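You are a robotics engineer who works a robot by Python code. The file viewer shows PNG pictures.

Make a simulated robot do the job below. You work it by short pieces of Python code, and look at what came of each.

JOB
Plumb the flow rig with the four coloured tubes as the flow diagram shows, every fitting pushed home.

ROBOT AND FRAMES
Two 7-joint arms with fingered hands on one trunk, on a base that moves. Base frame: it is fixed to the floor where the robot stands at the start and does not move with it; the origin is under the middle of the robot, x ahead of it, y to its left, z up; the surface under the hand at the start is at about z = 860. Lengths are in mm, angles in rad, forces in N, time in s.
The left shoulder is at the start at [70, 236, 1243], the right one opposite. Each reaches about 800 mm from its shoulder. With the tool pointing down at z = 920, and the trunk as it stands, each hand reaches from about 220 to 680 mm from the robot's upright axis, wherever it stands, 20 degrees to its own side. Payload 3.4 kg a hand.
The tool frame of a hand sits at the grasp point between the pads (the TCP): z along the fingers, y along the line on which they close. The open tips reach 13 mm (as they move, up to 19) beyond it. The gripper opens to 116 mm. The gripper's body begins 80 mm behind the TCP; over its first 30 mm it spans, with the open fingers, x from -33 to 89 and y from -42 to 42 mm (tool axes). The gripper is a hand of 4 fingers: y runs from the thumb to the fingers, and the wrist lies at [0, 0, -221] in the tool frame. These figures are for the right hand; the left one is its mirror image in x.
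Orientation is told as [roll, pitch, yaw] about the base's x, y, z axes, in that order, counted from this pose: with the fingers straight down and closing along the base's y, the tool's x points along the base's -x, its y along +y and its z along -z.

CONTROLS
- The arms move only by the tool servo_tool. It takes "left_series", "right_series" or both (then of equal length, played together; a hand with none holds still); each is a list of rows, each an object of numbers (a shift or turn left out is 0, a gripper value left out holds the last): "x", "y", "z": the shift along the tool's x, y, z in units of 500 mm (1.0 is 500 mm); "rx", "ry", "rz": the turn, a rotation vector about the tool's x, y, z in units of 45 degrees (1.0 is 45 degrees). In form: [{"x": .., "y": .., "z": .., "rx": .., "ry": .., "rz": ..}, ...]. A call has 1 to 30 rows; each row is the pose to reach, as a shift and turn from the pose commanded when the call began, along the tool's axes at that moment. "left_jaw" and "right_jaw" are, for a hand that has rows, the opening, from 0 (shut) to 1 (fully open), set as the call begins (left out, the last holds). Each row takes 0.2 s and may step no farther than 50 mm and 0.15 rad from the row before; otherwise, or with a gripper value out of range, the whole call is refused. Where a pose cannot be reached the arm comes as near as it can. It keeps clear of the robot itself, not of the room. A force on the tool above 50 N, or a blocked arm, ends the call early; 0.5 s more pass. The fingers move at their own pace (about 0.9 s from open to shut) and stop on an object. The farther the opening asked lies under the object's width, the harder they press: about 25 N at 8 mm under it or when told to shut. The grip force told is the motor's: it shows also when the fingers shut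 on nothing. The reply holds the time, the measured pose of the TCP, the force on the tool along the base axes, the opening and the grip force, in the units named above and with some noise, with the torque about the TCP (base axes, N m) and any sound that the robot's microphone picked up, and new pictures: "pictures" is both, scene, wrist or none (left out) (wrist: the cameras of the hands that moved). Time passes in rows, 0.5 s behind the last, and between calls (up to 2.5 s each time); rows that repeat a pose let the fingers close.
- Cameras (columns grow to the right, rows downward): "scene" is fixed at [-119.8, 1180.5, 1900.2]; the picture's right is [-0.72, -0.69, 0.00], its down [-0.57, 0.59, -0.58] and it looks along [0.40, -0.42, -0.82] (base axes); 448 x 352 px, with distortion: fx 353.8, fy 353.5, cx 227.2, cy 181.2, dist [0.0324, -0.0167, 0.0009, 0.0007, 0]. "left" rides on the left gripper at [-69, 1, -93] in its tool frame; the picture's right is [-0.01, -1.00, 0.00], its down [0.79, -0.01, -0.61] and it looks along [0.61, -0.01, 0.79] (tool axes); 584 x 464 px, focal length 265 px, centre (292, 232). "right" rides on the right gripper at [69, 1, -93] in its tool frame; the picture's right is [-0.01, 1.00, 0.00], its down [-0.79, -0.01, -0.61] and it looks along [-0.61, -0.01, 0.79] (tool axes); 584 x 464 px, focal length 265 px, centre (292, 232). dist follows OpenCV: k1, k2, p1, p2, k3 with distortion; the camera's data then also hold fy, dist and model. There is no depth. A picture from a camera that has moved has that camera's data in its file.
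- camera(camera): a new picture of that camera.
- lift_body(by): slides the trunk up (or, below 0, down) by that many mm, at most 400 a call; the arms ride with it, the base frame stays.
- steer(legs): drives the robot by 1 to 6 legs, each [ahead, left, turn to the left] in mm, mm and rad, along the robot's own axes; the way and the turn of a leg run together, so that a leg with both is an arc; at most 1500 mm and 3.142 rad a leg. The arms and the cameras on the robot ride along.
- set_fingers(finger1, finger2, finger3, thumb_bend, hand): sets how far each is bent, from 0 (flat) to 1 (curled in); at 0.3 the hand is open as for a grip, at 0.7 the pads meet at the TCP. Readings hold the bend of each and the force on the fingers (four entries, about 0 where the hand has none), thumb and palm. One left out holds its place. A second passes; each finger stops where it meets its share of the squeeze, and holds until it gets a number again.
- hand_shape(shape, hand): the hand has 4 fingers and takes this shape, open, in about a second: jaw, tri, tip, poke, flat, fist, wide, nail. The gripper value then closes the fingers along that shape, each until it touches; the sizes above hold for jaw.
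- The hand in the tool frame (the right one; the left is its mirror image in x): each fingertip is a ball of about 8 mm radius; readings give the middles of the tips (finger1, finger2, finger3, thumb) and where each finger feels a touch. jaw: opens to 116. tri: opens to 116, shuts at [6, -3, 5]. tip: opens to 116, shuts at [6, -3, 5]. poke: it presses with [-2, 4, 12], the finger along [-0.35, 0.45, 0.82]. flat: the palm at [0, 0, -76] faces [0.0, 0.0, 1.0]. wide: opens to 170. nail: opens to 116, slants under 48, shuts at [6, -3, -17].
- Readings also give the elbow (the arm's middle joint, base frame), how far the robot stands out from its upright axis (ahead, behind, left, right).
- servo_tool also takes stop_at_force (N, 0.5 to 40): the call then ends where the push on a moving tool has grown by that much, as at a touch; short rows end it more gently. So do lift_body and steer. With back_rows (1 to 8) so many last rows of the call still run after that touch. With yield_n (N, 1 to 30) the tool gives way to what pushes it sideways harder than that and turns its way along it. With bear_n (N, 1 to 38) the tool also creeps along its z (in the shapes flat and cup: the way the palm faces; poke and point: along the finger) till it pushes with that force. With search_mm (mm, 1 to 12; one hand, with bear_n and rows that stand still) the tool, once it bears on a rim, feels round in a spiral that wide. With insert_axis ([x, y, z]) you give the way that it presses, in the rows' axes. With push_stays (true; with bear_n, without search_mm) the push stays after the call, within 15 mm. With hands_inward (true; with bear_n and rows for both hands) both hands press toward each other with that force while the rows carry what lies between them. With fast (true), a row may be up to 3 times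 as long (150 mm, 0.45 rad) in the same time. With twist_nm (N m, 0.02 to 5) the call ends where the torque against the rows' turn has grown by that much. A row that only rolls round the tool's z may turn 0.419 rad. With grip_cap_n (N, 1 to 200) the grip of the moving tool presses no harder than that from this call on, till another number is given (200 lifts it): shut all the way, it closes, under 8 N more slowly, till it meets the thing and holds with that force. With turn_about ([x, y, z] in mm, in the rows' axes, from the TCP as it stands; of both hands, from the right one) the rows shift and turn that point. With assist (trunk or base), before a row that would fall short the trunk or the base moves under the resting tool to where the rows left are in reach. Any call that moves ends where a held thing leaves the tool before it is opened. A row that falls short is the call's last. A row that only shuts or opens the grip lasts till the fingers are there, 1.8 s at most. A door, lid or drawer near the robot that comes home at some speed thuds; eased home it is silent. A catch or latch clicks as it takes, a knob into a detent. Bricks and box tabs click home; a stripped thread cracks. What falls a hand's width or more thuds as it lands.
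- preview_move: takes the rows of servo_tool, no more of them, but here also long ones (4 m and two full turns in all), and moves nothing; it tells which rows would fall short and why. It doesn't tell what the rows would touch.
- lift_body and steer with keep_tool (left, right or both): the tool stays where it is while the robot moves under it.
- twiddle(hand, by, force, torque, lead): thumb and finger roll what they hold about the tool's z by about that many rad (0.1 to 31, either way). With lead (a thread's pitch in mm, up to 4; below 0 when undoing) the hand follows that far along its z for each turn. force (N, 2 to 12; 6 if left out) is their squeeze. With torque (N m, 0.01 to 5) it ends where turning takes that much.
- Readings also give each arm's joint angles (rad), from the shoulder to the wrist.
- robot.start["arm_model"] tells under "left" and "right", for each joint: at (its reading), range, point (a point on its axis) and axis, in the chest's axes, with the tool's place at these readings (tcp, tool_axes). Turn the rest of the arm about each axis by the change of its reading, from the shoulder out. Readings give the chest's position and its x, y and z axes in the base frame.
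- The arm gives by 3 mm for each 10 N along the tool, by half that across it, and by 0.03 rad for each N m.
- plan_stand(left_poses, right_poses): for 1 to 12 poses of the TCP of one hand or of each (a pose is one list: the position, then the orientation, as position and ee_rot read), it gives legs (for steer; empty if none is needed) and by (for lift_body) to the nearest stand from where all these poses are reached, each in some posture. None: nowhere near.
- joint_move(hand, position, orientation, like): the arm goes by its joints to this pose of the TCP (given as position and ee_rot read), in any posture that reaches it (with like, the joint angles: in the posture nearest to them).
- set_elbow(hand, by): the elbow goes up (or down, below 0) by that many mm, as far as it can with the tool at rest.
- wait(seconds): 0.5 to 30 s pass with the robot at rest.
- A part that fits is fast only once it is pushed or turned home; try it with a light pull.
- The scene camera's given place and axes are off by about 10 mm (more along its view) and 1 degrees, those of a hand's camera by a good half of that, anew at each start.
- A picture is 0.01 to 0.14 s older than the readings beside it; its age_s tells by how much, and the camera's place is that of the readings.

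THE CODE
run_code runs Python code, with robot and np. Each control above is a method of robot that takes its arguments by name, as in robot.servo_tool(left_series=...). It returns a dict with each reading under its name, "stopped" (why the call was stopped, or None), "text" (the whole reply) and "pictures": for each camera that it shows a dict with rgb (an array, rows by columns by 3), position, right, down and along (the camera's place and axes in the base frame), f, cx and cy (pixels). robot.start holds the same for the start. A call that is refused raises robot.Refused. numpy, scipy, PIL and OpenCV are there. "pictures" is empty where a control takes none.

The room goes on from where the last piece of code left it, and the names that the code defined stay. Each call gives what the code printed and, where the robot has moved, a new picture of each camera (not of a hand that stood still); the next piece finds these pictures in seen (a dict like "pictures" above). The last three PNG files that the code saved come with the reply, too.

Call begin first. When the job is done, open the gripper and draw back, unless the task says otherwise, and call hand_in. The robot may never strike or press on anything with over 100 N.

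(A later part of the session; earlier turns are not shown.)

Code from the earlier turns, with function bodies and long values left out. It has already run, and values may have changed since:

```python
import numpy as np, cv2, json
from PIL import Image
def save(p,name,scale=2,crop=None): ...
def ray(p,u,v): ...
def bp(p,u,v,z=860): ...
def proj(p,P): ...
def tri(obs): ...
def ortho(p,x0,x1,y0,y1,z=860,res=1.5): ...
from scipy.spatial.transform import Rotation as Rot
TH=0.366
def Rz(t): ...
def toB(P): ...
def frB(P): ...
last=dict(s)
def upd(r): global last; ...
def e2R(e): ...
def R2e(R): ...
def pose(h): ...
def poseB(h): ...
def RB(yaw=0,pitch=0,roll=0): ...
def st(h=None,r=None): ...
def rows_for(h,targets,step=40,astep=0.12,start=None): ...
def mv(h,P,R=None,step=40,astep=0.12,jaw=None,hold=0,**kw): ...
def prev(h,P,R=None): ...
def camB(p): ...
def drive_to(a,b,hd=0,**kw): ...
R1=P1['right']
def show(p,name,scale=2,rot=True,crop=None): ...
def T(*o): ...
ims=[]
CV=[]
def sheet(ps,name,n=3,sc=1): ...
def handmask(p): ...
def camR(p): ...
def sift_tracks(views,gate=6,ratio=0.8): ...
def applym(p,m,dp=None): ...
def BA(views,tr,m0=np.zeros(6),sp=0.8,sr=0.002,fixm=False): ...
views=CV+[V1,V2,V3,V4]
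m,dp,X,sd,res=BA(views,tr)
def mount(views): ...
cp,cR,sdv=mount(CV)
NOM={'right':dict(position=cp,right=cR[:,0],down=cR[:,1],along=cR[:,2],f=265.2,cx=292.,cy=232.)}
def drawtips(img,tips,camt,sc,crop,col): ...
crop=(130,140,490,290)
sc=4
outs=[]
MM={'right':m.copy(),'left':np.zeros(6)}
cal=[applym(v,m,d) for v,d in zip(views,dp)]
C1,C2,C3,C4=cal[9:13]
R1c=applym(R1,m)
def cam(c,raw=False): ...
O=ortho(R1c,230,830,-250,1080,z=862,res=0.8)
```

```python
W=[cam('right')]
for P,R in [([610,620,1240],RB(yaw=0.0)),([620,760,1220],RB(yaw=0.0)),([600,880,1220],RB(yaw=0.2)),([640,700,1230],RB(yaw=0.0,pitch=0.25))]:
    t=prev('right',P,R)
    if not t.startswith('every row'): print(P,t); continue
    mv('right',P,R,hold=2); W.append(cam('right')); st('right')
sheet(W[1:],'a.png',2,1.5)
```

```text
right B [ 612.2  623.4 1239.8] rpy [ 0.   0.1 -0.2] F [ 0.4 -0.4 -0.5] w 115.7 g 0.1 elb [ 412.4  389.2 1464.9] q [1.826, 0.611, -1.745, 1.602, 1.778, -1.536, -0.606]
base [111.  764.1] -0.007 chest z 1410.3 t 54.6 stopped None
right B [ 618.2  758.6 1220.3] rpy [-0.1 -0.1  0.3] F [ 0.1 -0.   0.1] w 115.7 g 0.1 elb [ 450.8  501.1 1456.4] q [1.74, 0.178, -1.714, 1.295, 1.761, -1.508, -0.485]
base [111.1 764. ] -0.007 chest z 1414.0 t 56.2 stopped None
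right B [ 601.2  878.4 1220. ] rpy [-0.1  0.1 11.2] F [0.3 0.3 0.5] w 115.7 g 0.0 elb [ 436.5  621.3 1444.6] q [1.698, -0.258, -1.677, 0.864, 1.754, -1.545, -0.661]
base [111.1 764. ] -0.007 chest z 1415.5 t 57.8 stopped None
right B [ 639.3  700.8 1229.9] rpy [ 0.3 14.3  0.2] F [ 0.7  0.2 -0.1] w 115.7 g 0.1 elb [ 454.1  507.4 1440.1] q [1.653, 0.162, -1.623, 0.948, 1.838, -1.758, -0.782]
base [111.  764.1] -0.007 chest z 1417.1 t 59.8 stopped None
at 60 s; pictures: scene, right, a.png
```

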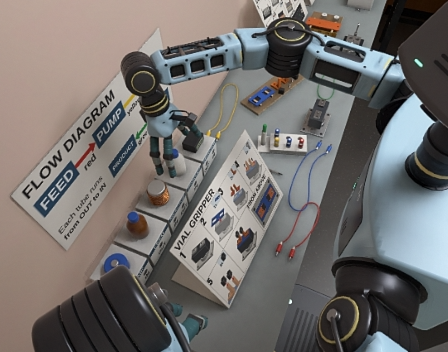

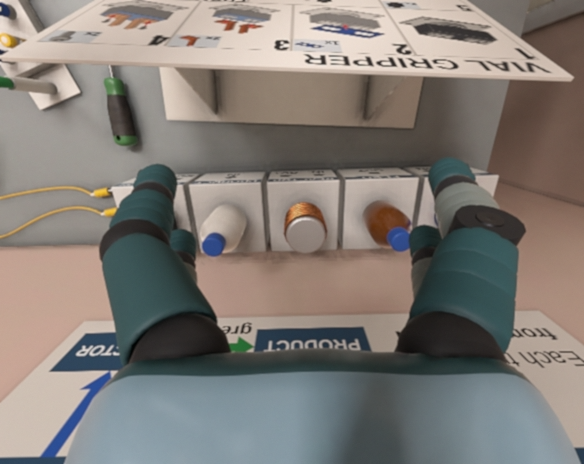

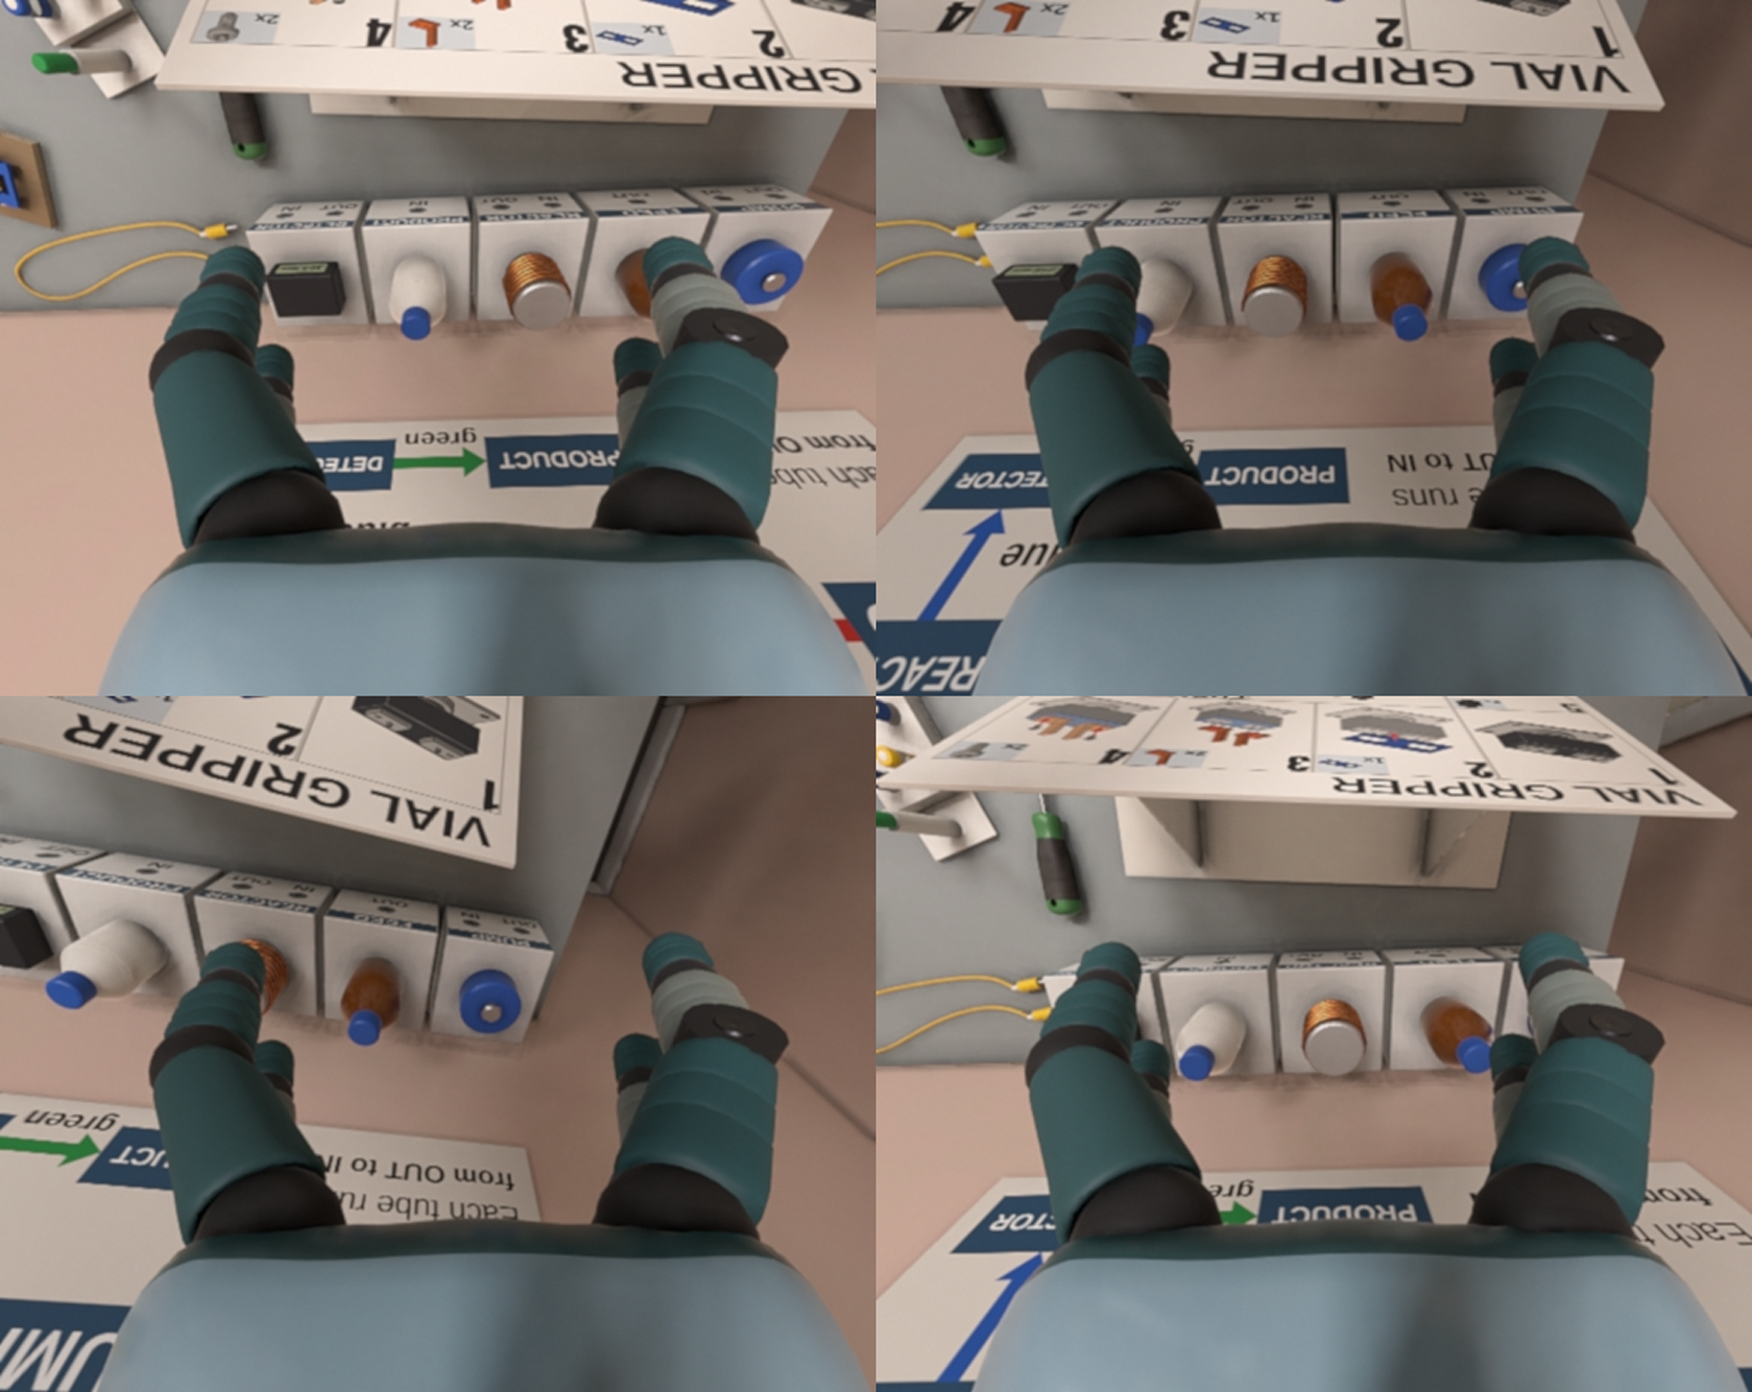

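```python
def TS(*o):
    out=[]
    for u,v in o:
        i=int(u//876)+2*int(v//696); out.append((W[1+i],(u%876)/1.5,(v%696)/1.5))
    return out
print('ridgeL',tri(TS((1663,104),(515,863),(1736,812))+[(C2,1128/2,735/2)]))
print('ridgeR',tri(TS((158,85))+[(C1,769/2,441/2),(R1c,294,261),(W[0],219,121)]))
print('plateBL',tri(TS((710,124),(1464,121),(1496,888))))
print('plateBR',tri(TS((313,112),(1047,107),(1126,877))+[(C3,765/2,255/2),(C4,768/2,378/2)]))
for n,o in dict(detin=[(285,215),(1031,214)],detout=[(334,213),(1075,211)],prod=[(418,210),(1165,209),(147,871)],rout=[(501,206),(1251,206),(242,886)],rin=[(549,205),(1305,205),(297,895)],feed=[(636,202),(1391,202),(386,909)],pin=[(720,198),(1480,201),(472,922)],pout=[(772,196),(1534,199),(521,930)]).items():
    print(n,tri(TS(*o)))
print('table left edge',bp(W[3],600/1.5,(860-696)/1.5,860),bp(W[3],660/1.5,(700-696)/1.5,860),bp(W[3],540/1.5,(1015-696)/1.5,860))
```

```text
ridgeL (array([ 568.5,  904.8, 1123.5]), [1.4, 0.2, 1.1, 0.2])
ridgeR (array([ 549.4,  486.9, 1123.7]), [0.9, 1.1, 0.7, 1.3])
plateBL (array([609.4, 900.7, 873.4]), [1.0, 1.5, 2.5])
plateBR (array([590.4, 485.1, 861.6]), [1.5, 0.7, 0.9, 0.8, 0.8])
detin (array([688.8, 438.3, 886.5]), [0.5, 0.5])
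detout (array([680.2, 501.2, 908.3]), [0.2, 0.2])
prod (array([680. , 593.9, 906.3]), [0.5, 1.2, 0.9])
rout (array([678.7, 684.7, 905.6]), [0.4, 0.9, 0.5])
rin (array([680.2, 739.2, 901. ]), [1.3, 2.7, 1.5])
feed (array([677.6, 831.1, 905.2]), [0.6, 0.4, 0.6])
pin (array([678.2, 924.7, 900.3]), [0.5, 1.7, 1.3])
pout (array([677. , 979.7, 901.7]), [0.6, 1.6, 1.2])
table left edge [ 599.9 1052.1  860. ] [ 466.4 1050.   860. ] [ 803.4 1052.7  860. ]
at 60 s; pictures: none, as the robot has not moved
```

```python
def Ry(t): return Rot.from_euler('y',t).as_matrix()
def Rx(t): return Rot.from_euler('x',t).as_matrix()
CARD0=dict(R=np.array([549.4,486.9,1123.7]),L=np.array([568.5,904.8,1123.5]))
cmid=(CARD0['R']+CARD0['L'])/2; cyaw=-np.arctan2(19.1,417.9)
Rc=Rz(cyaw)@Ry(np.radians(30))@RB(yaw=-np.pi/2)
dz=Rc[:,2]
print(dz, prev('right',cmid-dz*70,Rc))
Sc=cam('scene')
for u,v in [(338,215),(345,190),(362,140),(340,250),(338,262)]:
    o,d=ray(Sc,u,v); print(o+d*(800-o[1])/d[1])
Lp=cam('left'); print(bp(Lp,325,60,0),bp(Lp,326,85,0))
show(Lp,'a.png',2,False)
```

```text
[-0.5  0.  -0.9] every row is in reach
right fingertips at the last pose, as now bent (base frame): [[352.0, 897.0, 1146.0], [364.0, 861.0, 1146.0], [255.0, 825.0, 1212.0], [243.0, 861.0, 1212.0]]
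[ 256.7  800.  1384.1]
[ 264.1  800.  1454.6]
[ 272.3  800.  1563.4]
[ 224.6  800.  1273.1]
[ 215.7  800.  1223.4]
[352.3 971.8   0. ] [245.6 958.6   0. ]
at 60 s; pictures: scene, a.png
```

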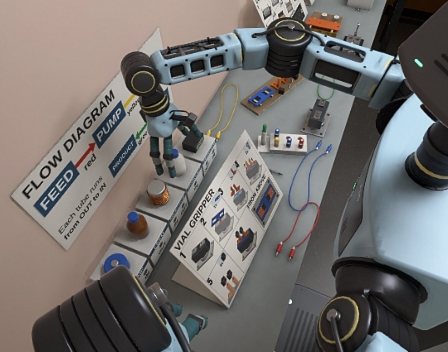

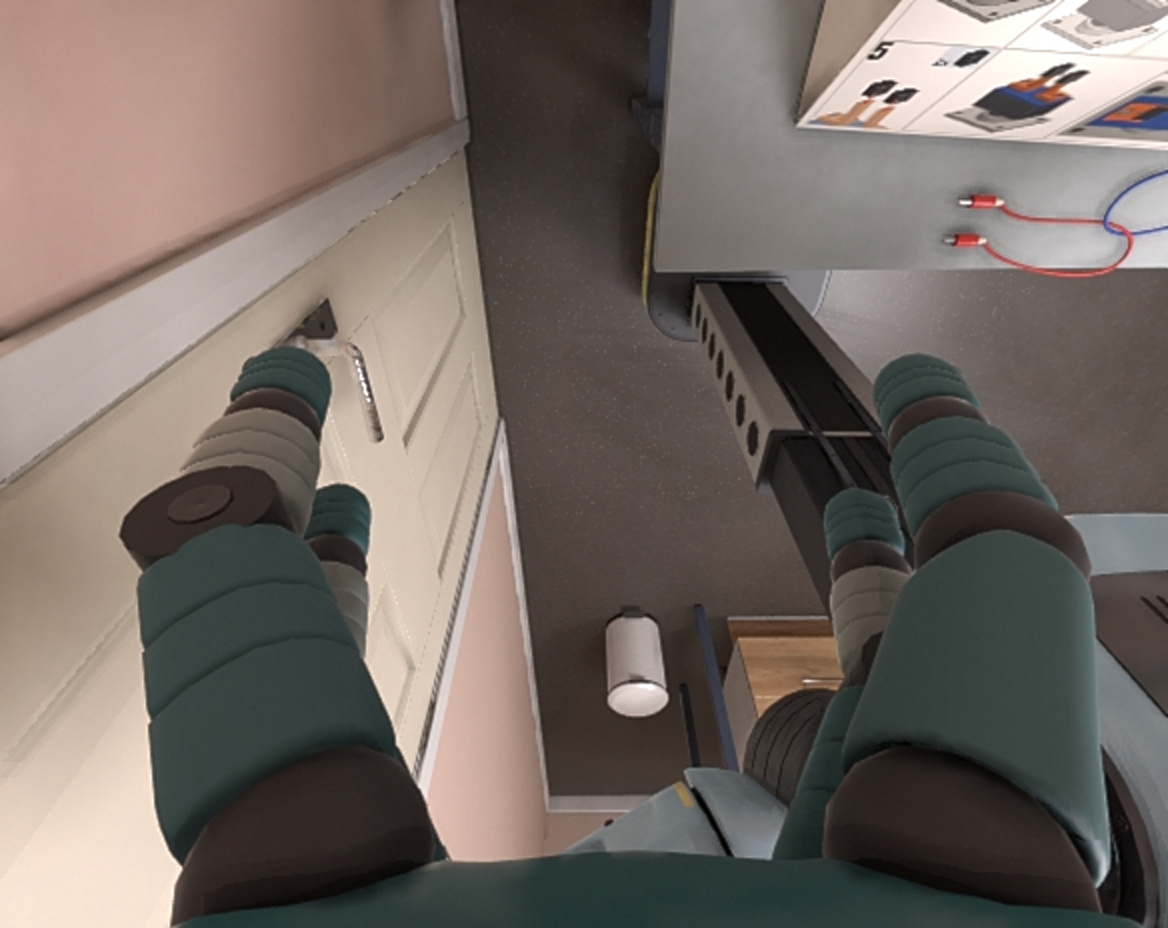

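```python
mv('right',cmid-dz*90,Rc,jaw=0.5); st('right')
mv('right',cmid-dz*30,Rc,hold=2); st('right')
p=cam('right')
def mark(p,pts,name,sc=2,crop=None,gamma=1.0):
    crop=crop or (0,0,p['rgb'].shape[1],p['rgb'].shape[0])
    img=cv2.resize(p['rgb'][crop[1]:crop[3],crop[0]:crop[2]],None,fx=sc,fy=sc,interpolation=cv2.INTER_CUBIC)
    img=(255*(img/255.)**gamma).astype(np.uint8)
    for P in pts:
        c=(proj(p,P)-np.array(crop[:2]))*sc
        cv2.drawMarker(img,(int(round(c[0]-.5)),int(round(c[1]-.5))),(255,0,255),cv2.MARKER_CROSS,9,1)
    if name: Image.fromarray(img).save(name)
    return img
mark(p,[CARD0['R']+(CARD0['L']-CARD0['R'])*t for t in np.linspace(0,0.6,13)],'a.png');
```

```text
right B [ 603.7  696.1 1201.1] rpy [-30.1  -0.2 -92.8] F [-0.9 -0.3 -0.5] w 57.3 g 0.0 elb [ 455.1  528.9 1422. ] q [1.632, 0.077, -1.805, 0.756, 2.121, -1.861, 0.733]
base [111.1 764. ] -0.007 chest z 1410.3 t 63.1 stopped None
right B [ 577.   692.8 1148.4] rpy [-29.8   0.2 -92.7] F [ 0.6  0.2 -0.7] w 57.3 g 0.0 elb [ 454.6  494.2 1401.7] q [1.562, 0.202, -1.806, 1.012, 2.075, -1.714, 0.824]
base [111.1 764. ] -0.007 chest z 1410.3 t 64.5 stopped None
at 64 s; pictures: scene, right, a.png
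```

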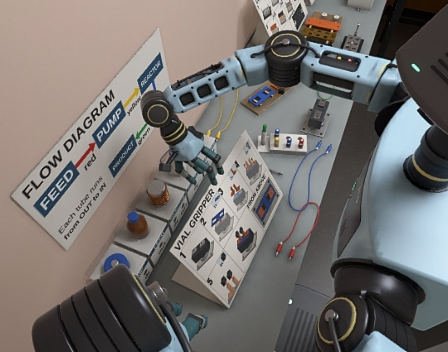

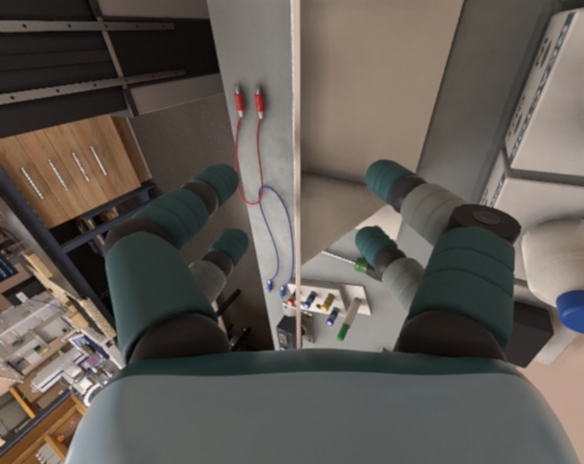

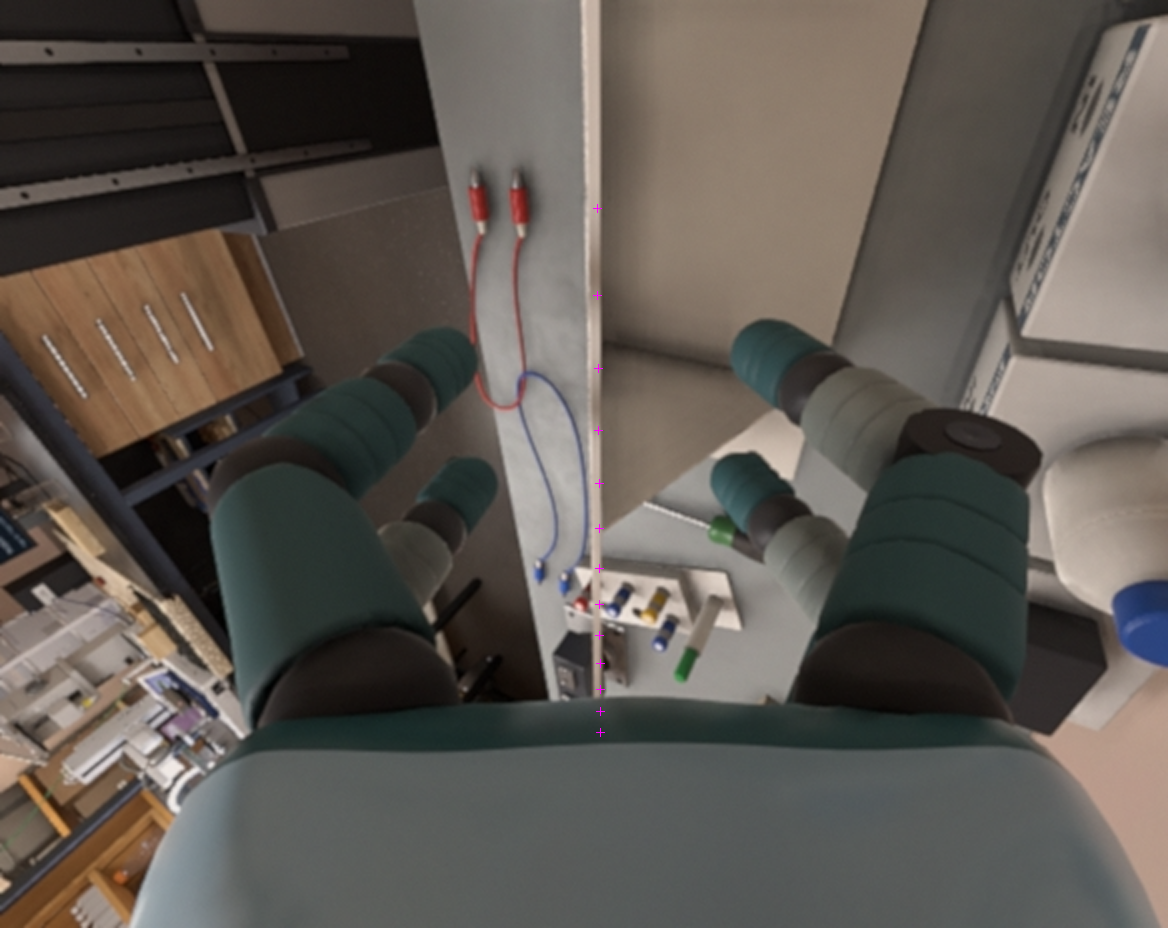

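```python
def rel(h,d=(0,0,0),w=(0,0,0),frame='B',step=40,astep=0.12,hold=0,jaw=None,n=None,**kw):
    p0,R0=poseB(h); d=np.array(d,float); w=np.array(w,float)
    if frame=='B': d=R0.T@d; w=R0.T@w
    n=n or max(1,int(np.ceil(max(np.linalg.norm(d)/step,np.linalg.norm(w)/astep))))
    rows=[dict(x=float(d[0]*i/n/500),y=float(d[1]*i/n/500),z=float(d[2]*i/n/500),rx=float(w[0]*i/n/(np.pi/4)),ry=float(w[1]*i/n/(np.pi/4)),rz=float(w[2]*i/n/(np.pi/4))) for i in range(1,n+1)]
    rows+=[rows[-1]]*hold
    a={h+'_series':rows}
    if jaw is not None: a[h+'_jaw']=jaw
    r=upd(robot.servo_tool(**a,**kw))
    if r['stopped']: print('STOPPED',r['stopped'])
    return r
def fing(h): print('tips',last[h+'_fingertips'],'ff',last[h+'_finger forces'],'bend',last[h+'_bend'],'T',np.round(Rz(-TH)@last[h+'_torque'],2).tolist())
rel('right',(0,-1,60),frame='T',step=10,stop_at_force=6); st('right')
r=rel('right',jaw=0.0,hold=4); st('right'); fing('right'); print(r['text'][:1500])
```

```text
right B [ 544.1  694.6 1097.3] rpy [-29.8   0.2 -92.7] F [-0.3 -0.1  0.3] w 57.3 g 0.0 elb [ 448.   478.9 1380.8] q [1.489, 0.26, -1.852, 1.169, 2.033, -1.576, 0.887]
base [111.1 764. ] -0.007 chest z 1412.6 t 67.3 stopped None
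right B [ 543.9  694.2 1097.2] rpy [-29.7   0.2 -92.6] F [ 0.4  0.7 -0.2] w 0.6 g 24.7 elb [ 447.9  474.6 1384.3] q [1.489, 0.262, -1.854, 1.173, 2.032, -1.576, 0.888]
base [111.1 764. ] -0.007 chest z 1412.6 t 71.3 stopped None
tips [[19.7, 6.1, 4.0], [-18.3, 6.0, 3.7], [-19.0, -5.9, 3.3], [18.9, -5.7, 3.0]] ff [23.9, 21.9, 23.2, 0.0, 21.7, 0.0] bend [0.71, 0.71, 0.71, 0.74] T [-0.1, -0.01, 0.01]
time: 71.3
left_position: [-30.0, 1199.5, 1428.4]
left_ee_rot: [0.001, 0.002, 0.358]
left_contact_force: [0.5, -1.0, -0.5]
left_mean force: [-0.14, -0.05, -0.09]
left_torque: [-0.01, -0.01, 0.04]
left_gripper_width: 115.9
left_grasp_force: 0.0
left_shape: jaw
left_bend: [0.3, 0.3, 0.3, 0.3]
left_finger forces: [0.0, 0.0, 0.0, 0.1, 0.1, 0.0]
left_fingertips: [[-19.7, 65.9, 4.7], [18.5, 65.8, 5.4], [19.6, -65.3, 5.0], [-20.0, -66.3, 5.0]]
left_joint angles: [0.586, 2.009, 0.052, 2.058, -0.888, 1.937, -1.075]
left_elbow: [-310.8, 1213.6, 1526.2]
right_position: [259.4, 842.9, 1097.2]
right_ee_rot: [-0.518, 0.003, -1.25]
right_contact_force: [0.1, 0.8, -0.2]
right_mean force: [-0.03, -0.01, 0.12]
right_torque: [-0.09, -0.05, 0.01]
right_gripper_width: 0.6
right_grasp_force: 24.7
right_shape: jaw
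right_bend: [0.71, 0.71, 0.71, 0.74]
right_finger forces: [23.9, 21.9, 23.2, 0.0, 21.7, 0.0]
right_fingertips: [[19.7, 6.1, 4.0], [-18.3, 6.0, 3.7], [-19.0, -5.9, 3.3], [18.9, -5.7, 3.0]]
right_touch: [[18.3, 2.0, 4.2], [-19.1, 2.2, 4.3], [-19.0, -1.7, 3.3], [18.9, -1.0, 3.1]]
right_joint angles: [1.489, 0.262, -1.854, 1.173, 2.032, -1.576, 0.888]
right_elbow: [248.4, 603.5, 1384.3]
right joints allow a turn about the tool's z of: [2.443, -3.84]
trunk travel left (down, up): [-917.0, 23.0]
robot x, y, heading: [-169.7, 753.2, 0.359]
stands out: [603.0, 263.0, 560.0, 352.0]
chest position: [-166.1, 752.1, 1412.6]
chest axes: [[0.9366, 0.3504, -0.0024], [-0.3504, 0.9366, -0.0012], [0.0018,
at 71 s; pictures: scene, right
```

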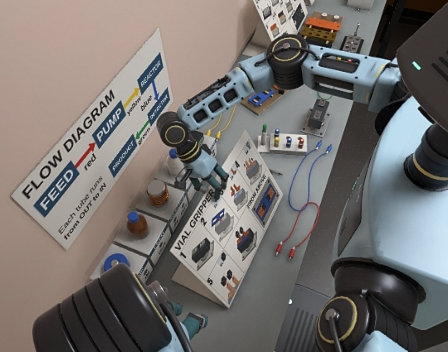

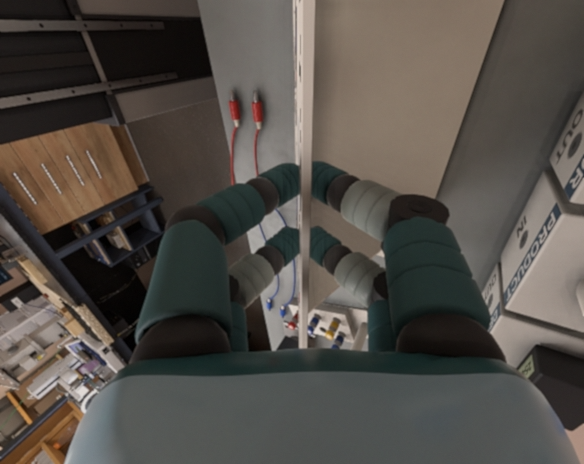

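```python
CARDGRIP0=poseB('right'); pA=cam('right')
r=rel('right',(0,0,10),step=2,stop_at_force=12,hold=3); st('right'); fing('right'); print(toB(r.get('right_mean force',[0,0,0])))
pB=cam('right'); sheet([pA,pB],'a.png',2,1.5)
```

```text
right B [ 545.1  695.2 1107.4] rpy [-29.6   0.2 -92.6] F [-0.6  0.1 -2.9] w 0.9 g 24.8 elb [ 449.1  475.9 1387.3] q [1.506, 0.271, -1.841, 1.19, 2.037, -1.588, 0.901]
base [111.1 764. ] -0.007 chest z 1412.6 t 73.3 stopped None
tips [[19.7, 6.1, 4.0], [-18.3, 6.0, 3.7], [-19.0, -5.9, 3.3], [18.9, -5.7, 3.0]] ff [23.8, 22.4, 22.4, 0.0, 22.7, 0.1] bend [0.71, 0.71, 0.71, 0.74] T [-0.03, -0.11, 0.0]
[ 0.1  0.2 -2.7]
at 73 s; pictures: scene, right, a.png
```

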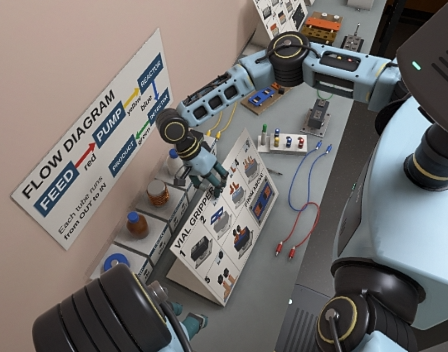

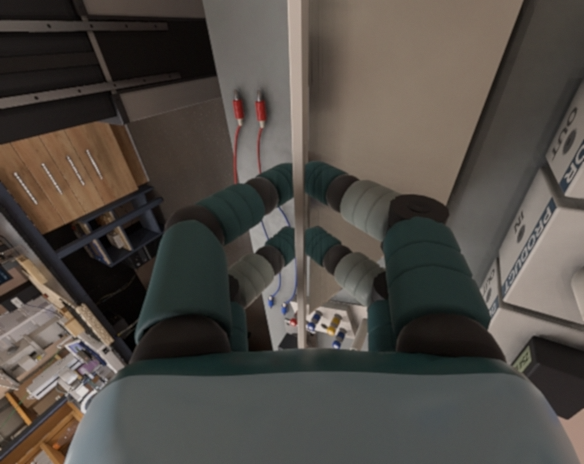

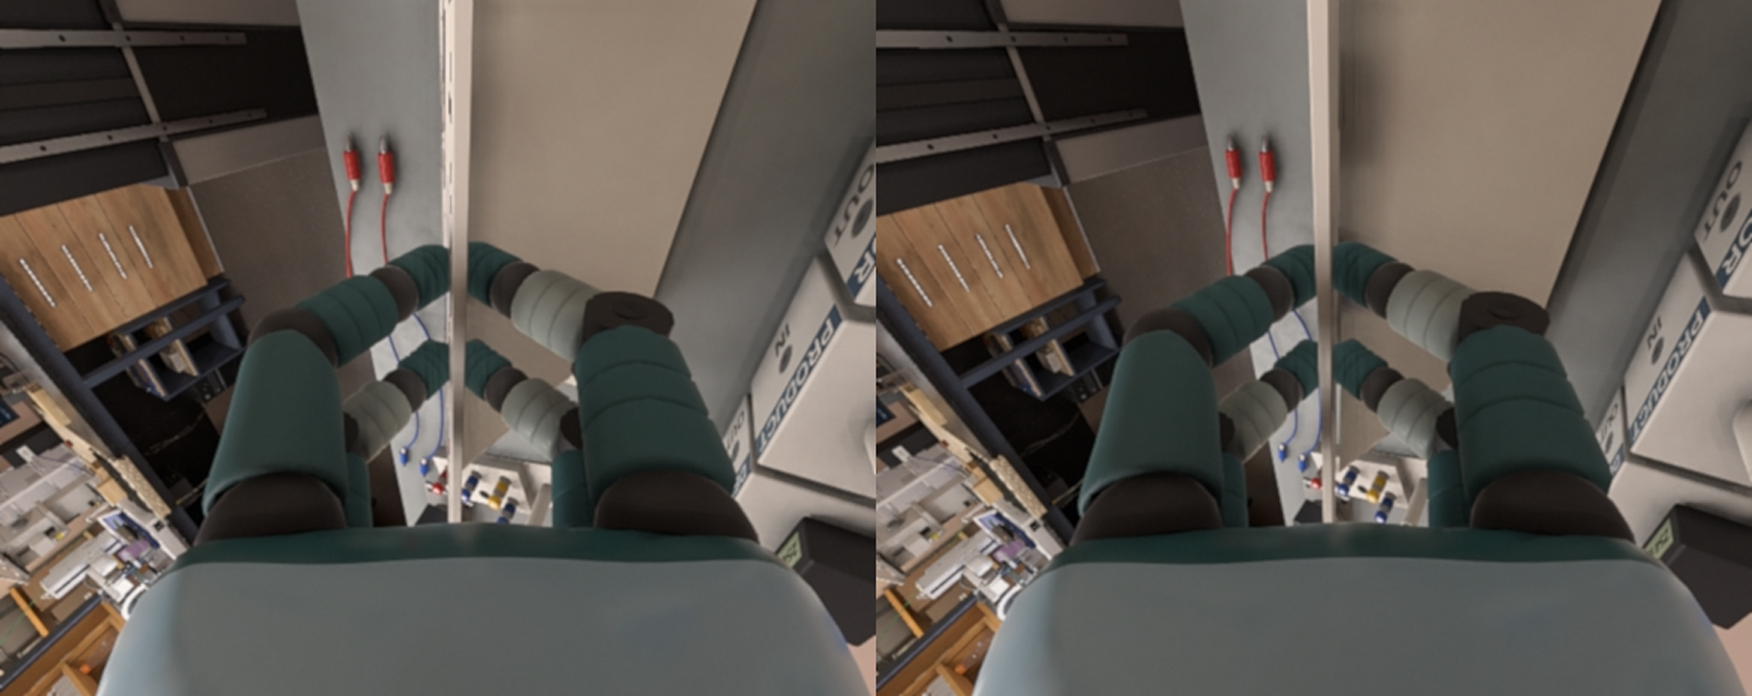

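```python
p0,Rg=poseB('right')
print(prev('right',p0+[-125,245,5],Rg))
rel('right',(-25,60,8),step=10,stop_at_force=5); st('right'); fing('right')
```

```text
every row is in reach
right fingertips at the last pose, as now bent (base frame): [[52.0, 1047.0, 1106.0], [64.0, 1011.0, 1106.0], [54.0, 1007.0, 1112.0], [42.0, 1044.0, 1113.0]]
right B [ 519.2  754.8 1115.5] rpy [-29.6   0.2 -92.6] F [-1.1 -0.9 -2.7] w 0.8 g 24.6 elb [ 451.5  508.4 1386.4] q [1.494, 0.148, -1.817, 1.192, 2.049, -1.557, 1.023]
base [111.1 764. ] -0.007 chest z 1416.4 t 76.3 stopped None
tips [[19.7, 6.1, 4.0], [-18.3, 6.0, 3.7], [-19.0, -5.9, 3.3], [18.9, -5.7, 3.0]] ff [23.7, 23.0, 23.1, 0.0, 22.5, 0.0] bend [0.71, 0.71, 0.71, 0.74] T [-0.05, -0.09, 0.03]
at 76 s; pictures: scene, right
```

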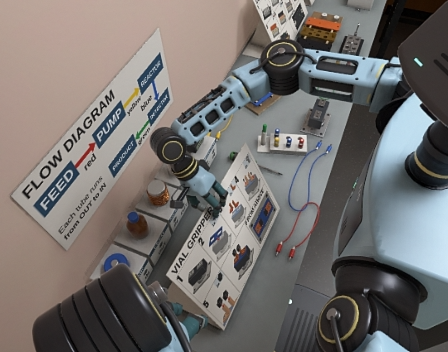

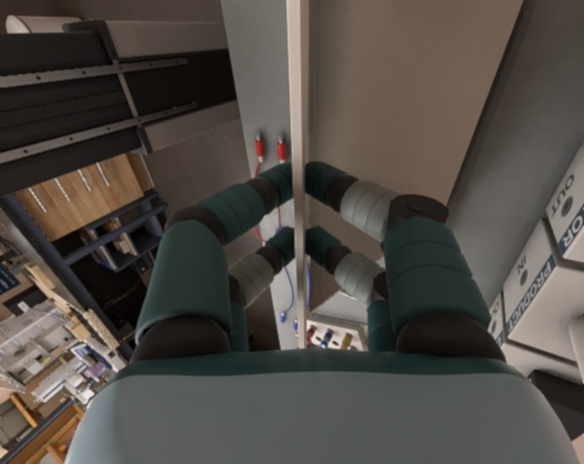

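```python
rel('right',(0,188,0),step=14,stop_at_force=5); st('right')
rel('right',(-108,0,0),step=14,stop_at_force=5); st('right'); fing('right')
show(cam('left'),'a.png',2,False)
```

```text
right B [ 518.8  874.4 1117.1] rpy [-29.6   0.2 -92.6] F [ 0.1 -1.2 -2.2] w 0.5 g 25.0 elb [ 422.3  647.3 1370.5] q [1.4, -0.37, -1.759, 0.545, 2.018, -1.667, 0.942]
base [111.1 764. ] -0.007 chest z 1416.4 t 82.4 stopped None
right B [ 411.1  874.  1116.7] rpy [-29.8  -0.1 -92.5] F [ 0.1  0.5 -2. ] w 0.6 g 25.1 elb [ 445.1  577.4 1373.5] q [1.417, -0.105, -1.754, 1.299, 1.986, -1.447, 1.379]
base [111.1 764. ] -0.007 chest z 1418.7 t 88.0 stopped None
tips [[19.7, 6.1, 4.0], [-18.3, 6.0, 3.7], [-19.0, -5.9, 3.3], [18.9, -6.6, 3.2]] ff [22.9, 23.7, 23.4, 0.0, 21.8, 0.0] bend [0.71, 0.71, 0.71, 0.73] T [0.04, -0.07, 0.02]
at 89 s; pictures: scene, right, a.png
```

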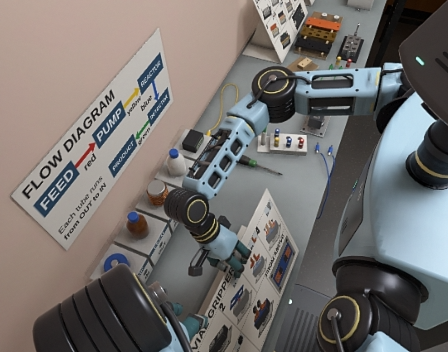

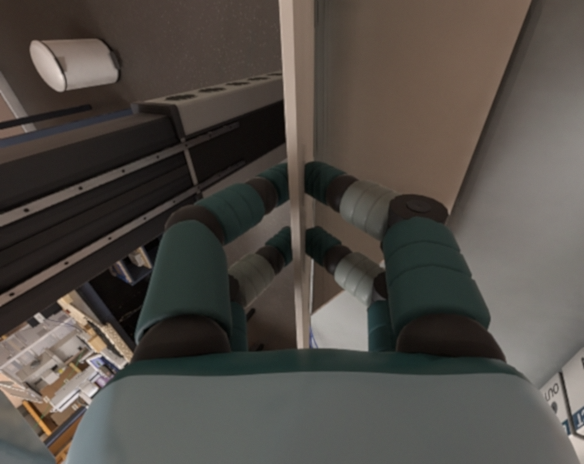

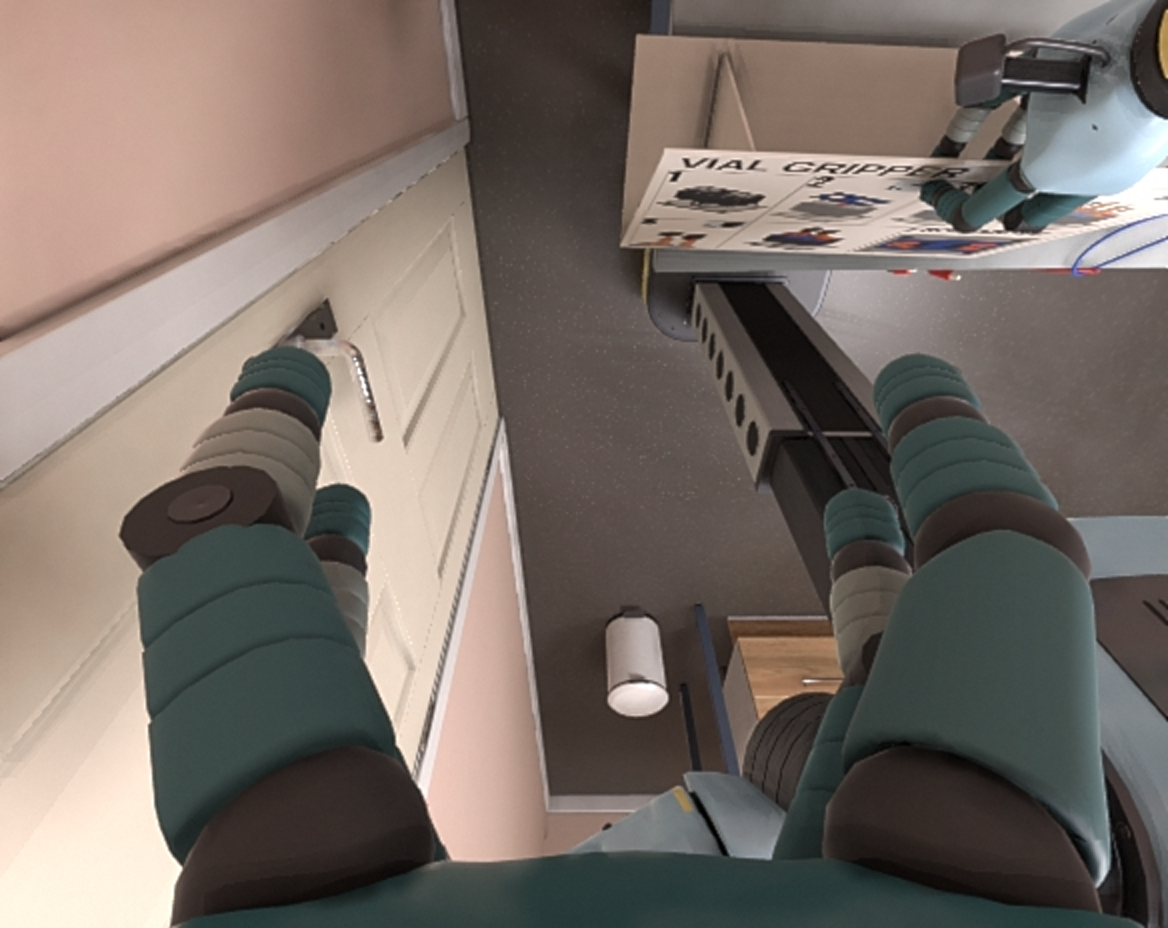

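```python
print([ (k,v) for k,v in last.items() if 'sound' in k or 'short' in k]); print(last['text'][-900:])
r=upd(robot.wait(seconds=0.5)); print(r['text'][-600:])
Lp=cam('left'); show(Lp,'a.png',2,False); show(Lp,'b.png',5,False,(330,90,584,250))
```

```text
[]
2, 1116.7]
right_ee_rot: [-0.52, -0.002, -1.249]
right_contact_force: [-0.1, 0.5, -2.0]
right_torque: [0.06, -0.05, 0.02]
right_gripper_width: 0.6
right_grasp_force: 25.1
right_shape: jaw
right_bend: [0.71, 0.71, 0.71, 0.73]
right_finger forces: [22.9, 23.7, 23.4, 0.0, 21.8, 0.0]
right_fingertips: [[19.7, 6.1, 4.0], [-18.3, 6.0, 3.7], [-19.0, -5.9, 3.3], [18.9, -6.6, 3.2]]
right_touch: [[17.8, 1.0, 5.6], [-19.4, 1.6, 3.8], [-17.4, -0.6, 3.8], [19.0, -2.2, 4.0]]
right_joint angles: [1.417, -0.105, -1.754, 1.299, 1.986, -1.447, 1.379]
right_elbow: [209.0, 698.5, 1373.5]
right joints allow a turn about the tool's z of: [1.745, -4.363]
trunk travel left (down, up): [-924.0, 16.0]
robot x, y, heading: [-169.7, 753.2, 0.359]
stands out: [463.0, 263.0, 563.0, 291.0]
chest position: [-165.3, 753.6, 1418.7]
chest axes: [[0.9366, 0.3504, -0.0021], [-0.3504, 0.9366, -0.0019], [0.0013, 0.0025, 1.0]]
0.0, 21.8, 0.0]
right_fingertips: [[19.7, 6.1, 4.0], [-18.3, 6.0, 3.7], [-19.0, -5.9, 3.3], [18.9, -6.6, 3.2]]
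right_touch: [[18.2, 1.3, 4.8], [-19.4, 1.4, 4.0], [-18.0, -0.9, 4.1], [19.0, -2.2, 3.7]]
right_joint angles: [1.417, -0.105, -1.754, 1.299, 1.986, -1.447, 1.379]
right_elbow: [209.0, 698.5, 1373.5]
trunk travel left (down, up): [-924.0, 16.0]
robot x, y, heading: [-169.7, 753.2, 0.359]
stands out: [463.0, 263.0, 563.0, 291.0]
chest position: [-165.3, 753.6, 1418.7]
chest axes: [[0.9366, 0.3504, -0.0021], [-0.3504, 0.9366, -0.0019], [0.0013, 0.0026, 1.0]]
heard: thud, thud, thud, thud
at 90 s; pictures: scene, a.png, b.png
```

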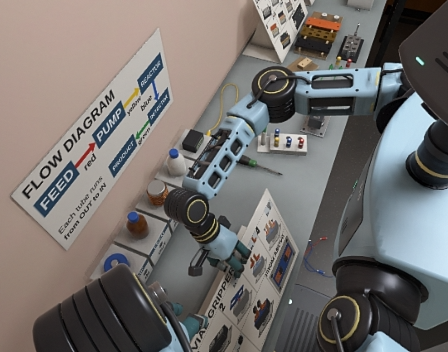

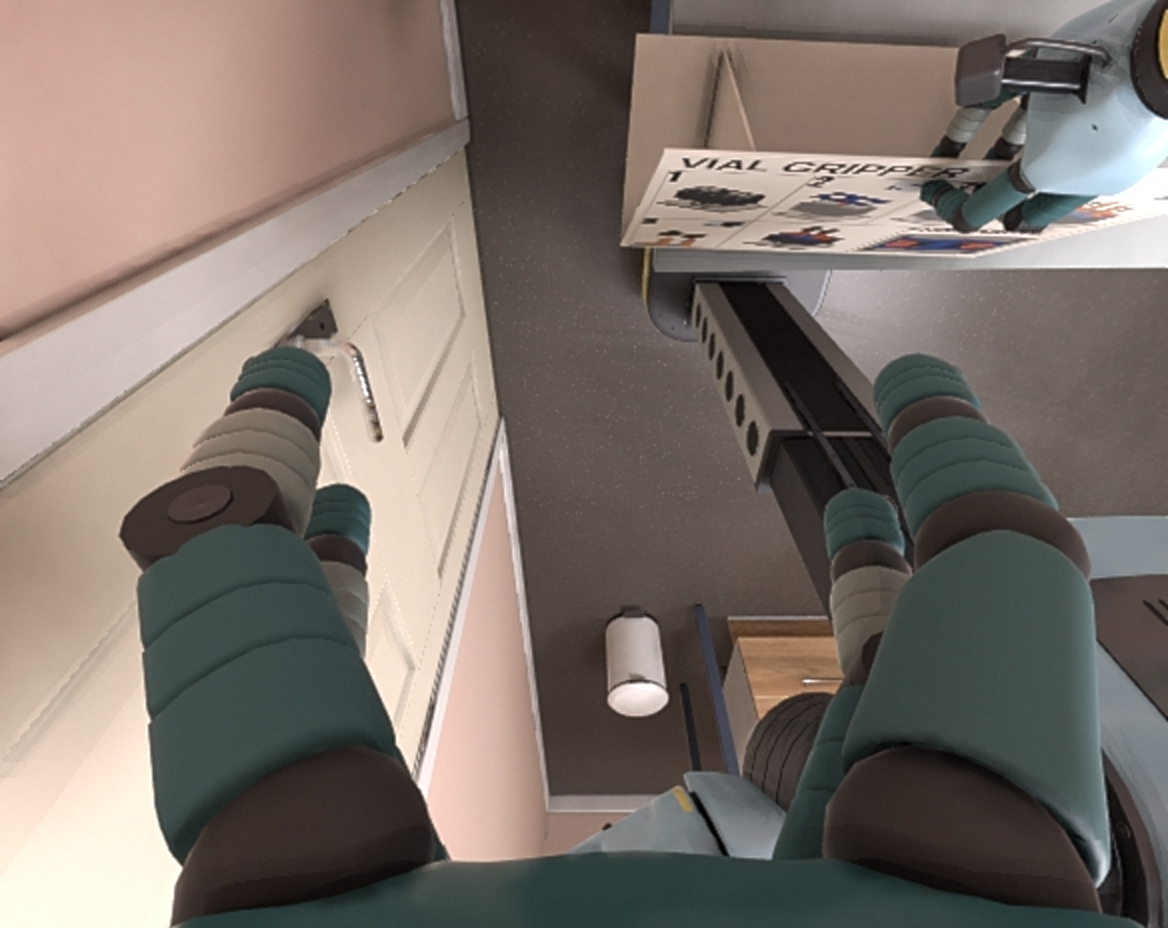

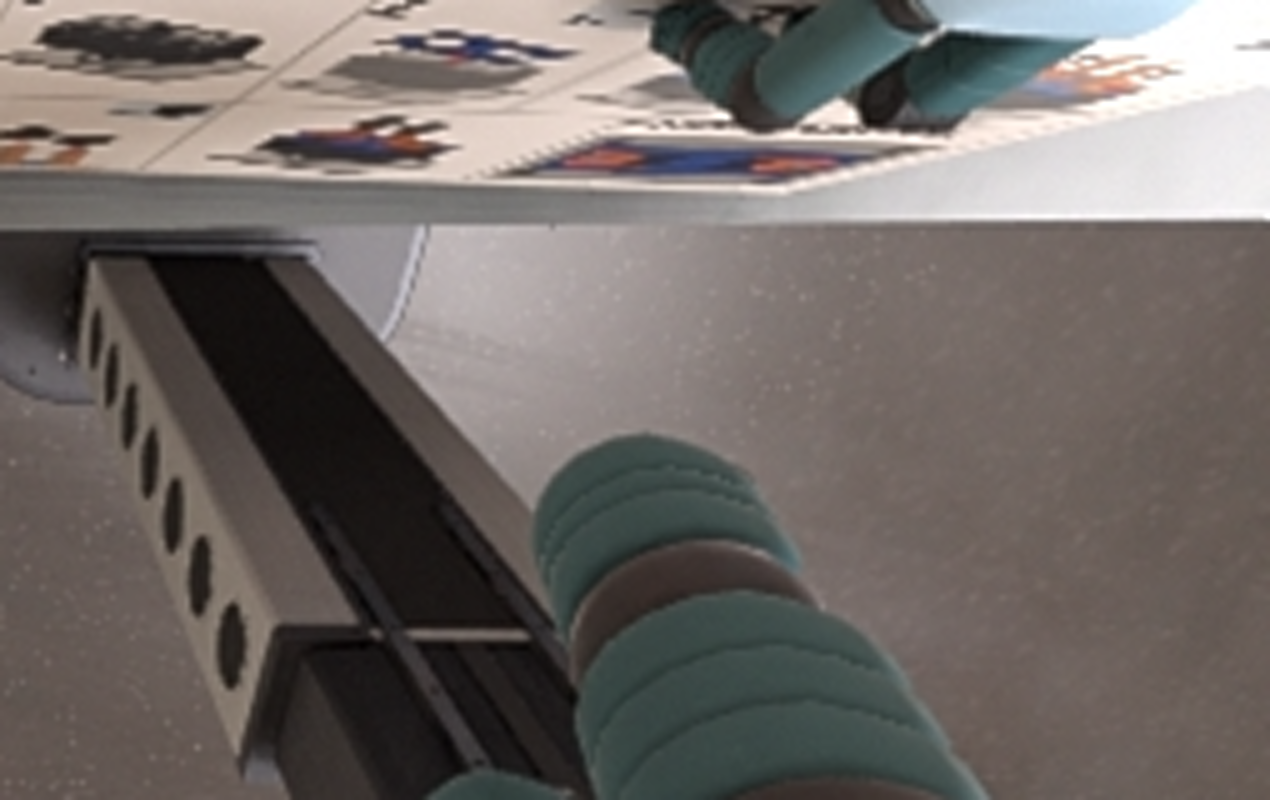

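```python
class Short(Exception): pass
def heard(r):
    for l in r['text'].split('\n'):
        if l.startswith('heard') or 'short' in l or 'slid' in l or 'left the' in l: print('>>',l)
def rel(h,d=(0,0,0),w=(0,0,0),frame='B',step=40,astep=0.12,hold=0,jaw=None,n=None,chk=True,**kw):
    p0,R0=poseB(h); d=np.array(d,float); w=np.array(w,float)
    if frame=='B': d=R0.T@d; w=R0.T@w
    n=n or max(1,int(np.ceil(max(np.linalg.norm(d)/step,np.linalg.norm(w)/astep))))
    rows=[dict(x=float(d[0]*i/n/500),y=float(d[1]*i/n/500),z=float(d[2]*i/n/500),rx=float(w[0]*i/n/(np.pi/4)),ry=float(w[1]*i/n/(np.pi/4)),rz=float(w[2]*i/n/(np.pi/4))) for i in range(1,n+1)]
    rows+=[rows[-1]]*hold
    a={h+'_series':rows}
    if jaw is not None: a[h+'_jaw']=jaw
    r=upd(robot.servo_tool(**a,**kw)); heard(r)
    if r['stopped']: print('STOPPED',r['stopped'])
    if chk:
        e=poseB(h)[0]-(p0+R0@d)
        if r['stopped'] or np.linalg.norm(e)>7: st(h); raise Short(str(e))
    return r
def mv(h,P,R=None,step=40,astep=0.12,jaw=None,hold=0,chk=True,**kw):
    p0,R0=poseB(h)
    if R is None: R=R0
    P=np.array(P,float)
    for it in range(8):
        rows=rows_for(h,[(P,R)],step,astep)
        done=len(rows)+hold<=30
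        rows=(rows+[rows[-1]]*hold) if done else rows[:25]
        a={h+'_series':rows}
        if jaw is not None: a[h+'_jaw']=jaw
        r=upd(robot.servo_tool(**a,**kw)); heard(r)
        if r['stopped']: print('STOPPED',r['stopped']); break
        if done: break
    if chk:
        p,Rn=poseB(h); e=p-P; ea=Rot.from_matrix(R.T@Rn).magnitude()
        if r['stopped'] or np.linalg.norm(e)>7 or ea>0.05: st(h); raise Short(str(e)+str(ea))
    return r
r=rel('right',(0,0,-18),step=2,stop_at_force=6,hold=3,chk=False); st('right'); fing('right'); print(toB(r.get('right_mean force',[0,0,0])))
show(cam('scene'),'a.png',6,False,(240,170,380,310))
```

```text
right B [ 410.8  874.1 1098.7] rpy [-30.1  -0.2 -92.7] F [ 0.2  0.  -0.6] w 0.5 g 24.7 elb [ 444.9  579.3 1362.2] q [1.381, -0.115, -1.775, 1.265, 1.963, -1.433, 1.356]
base [111.1 764. ] -0.007 chest z 1418.8 t 92.9 stopped None
tips [[19.7, 6.1, 4.0], [-19.1, 6.8, 4.1], [-19.0, -5.9, 3.3], [18.9, -6.6, 3.2]] ff [22.7, 24.4, 24.7, 0.0, 21.3, 0.0] bend [0.71, 0.71, 0.71, 0.74] T [-0.05, 0.01, -0.02]
[ 0.7  0.4 -0.4]
at 93 s; pictures: scene, right, a.png
```

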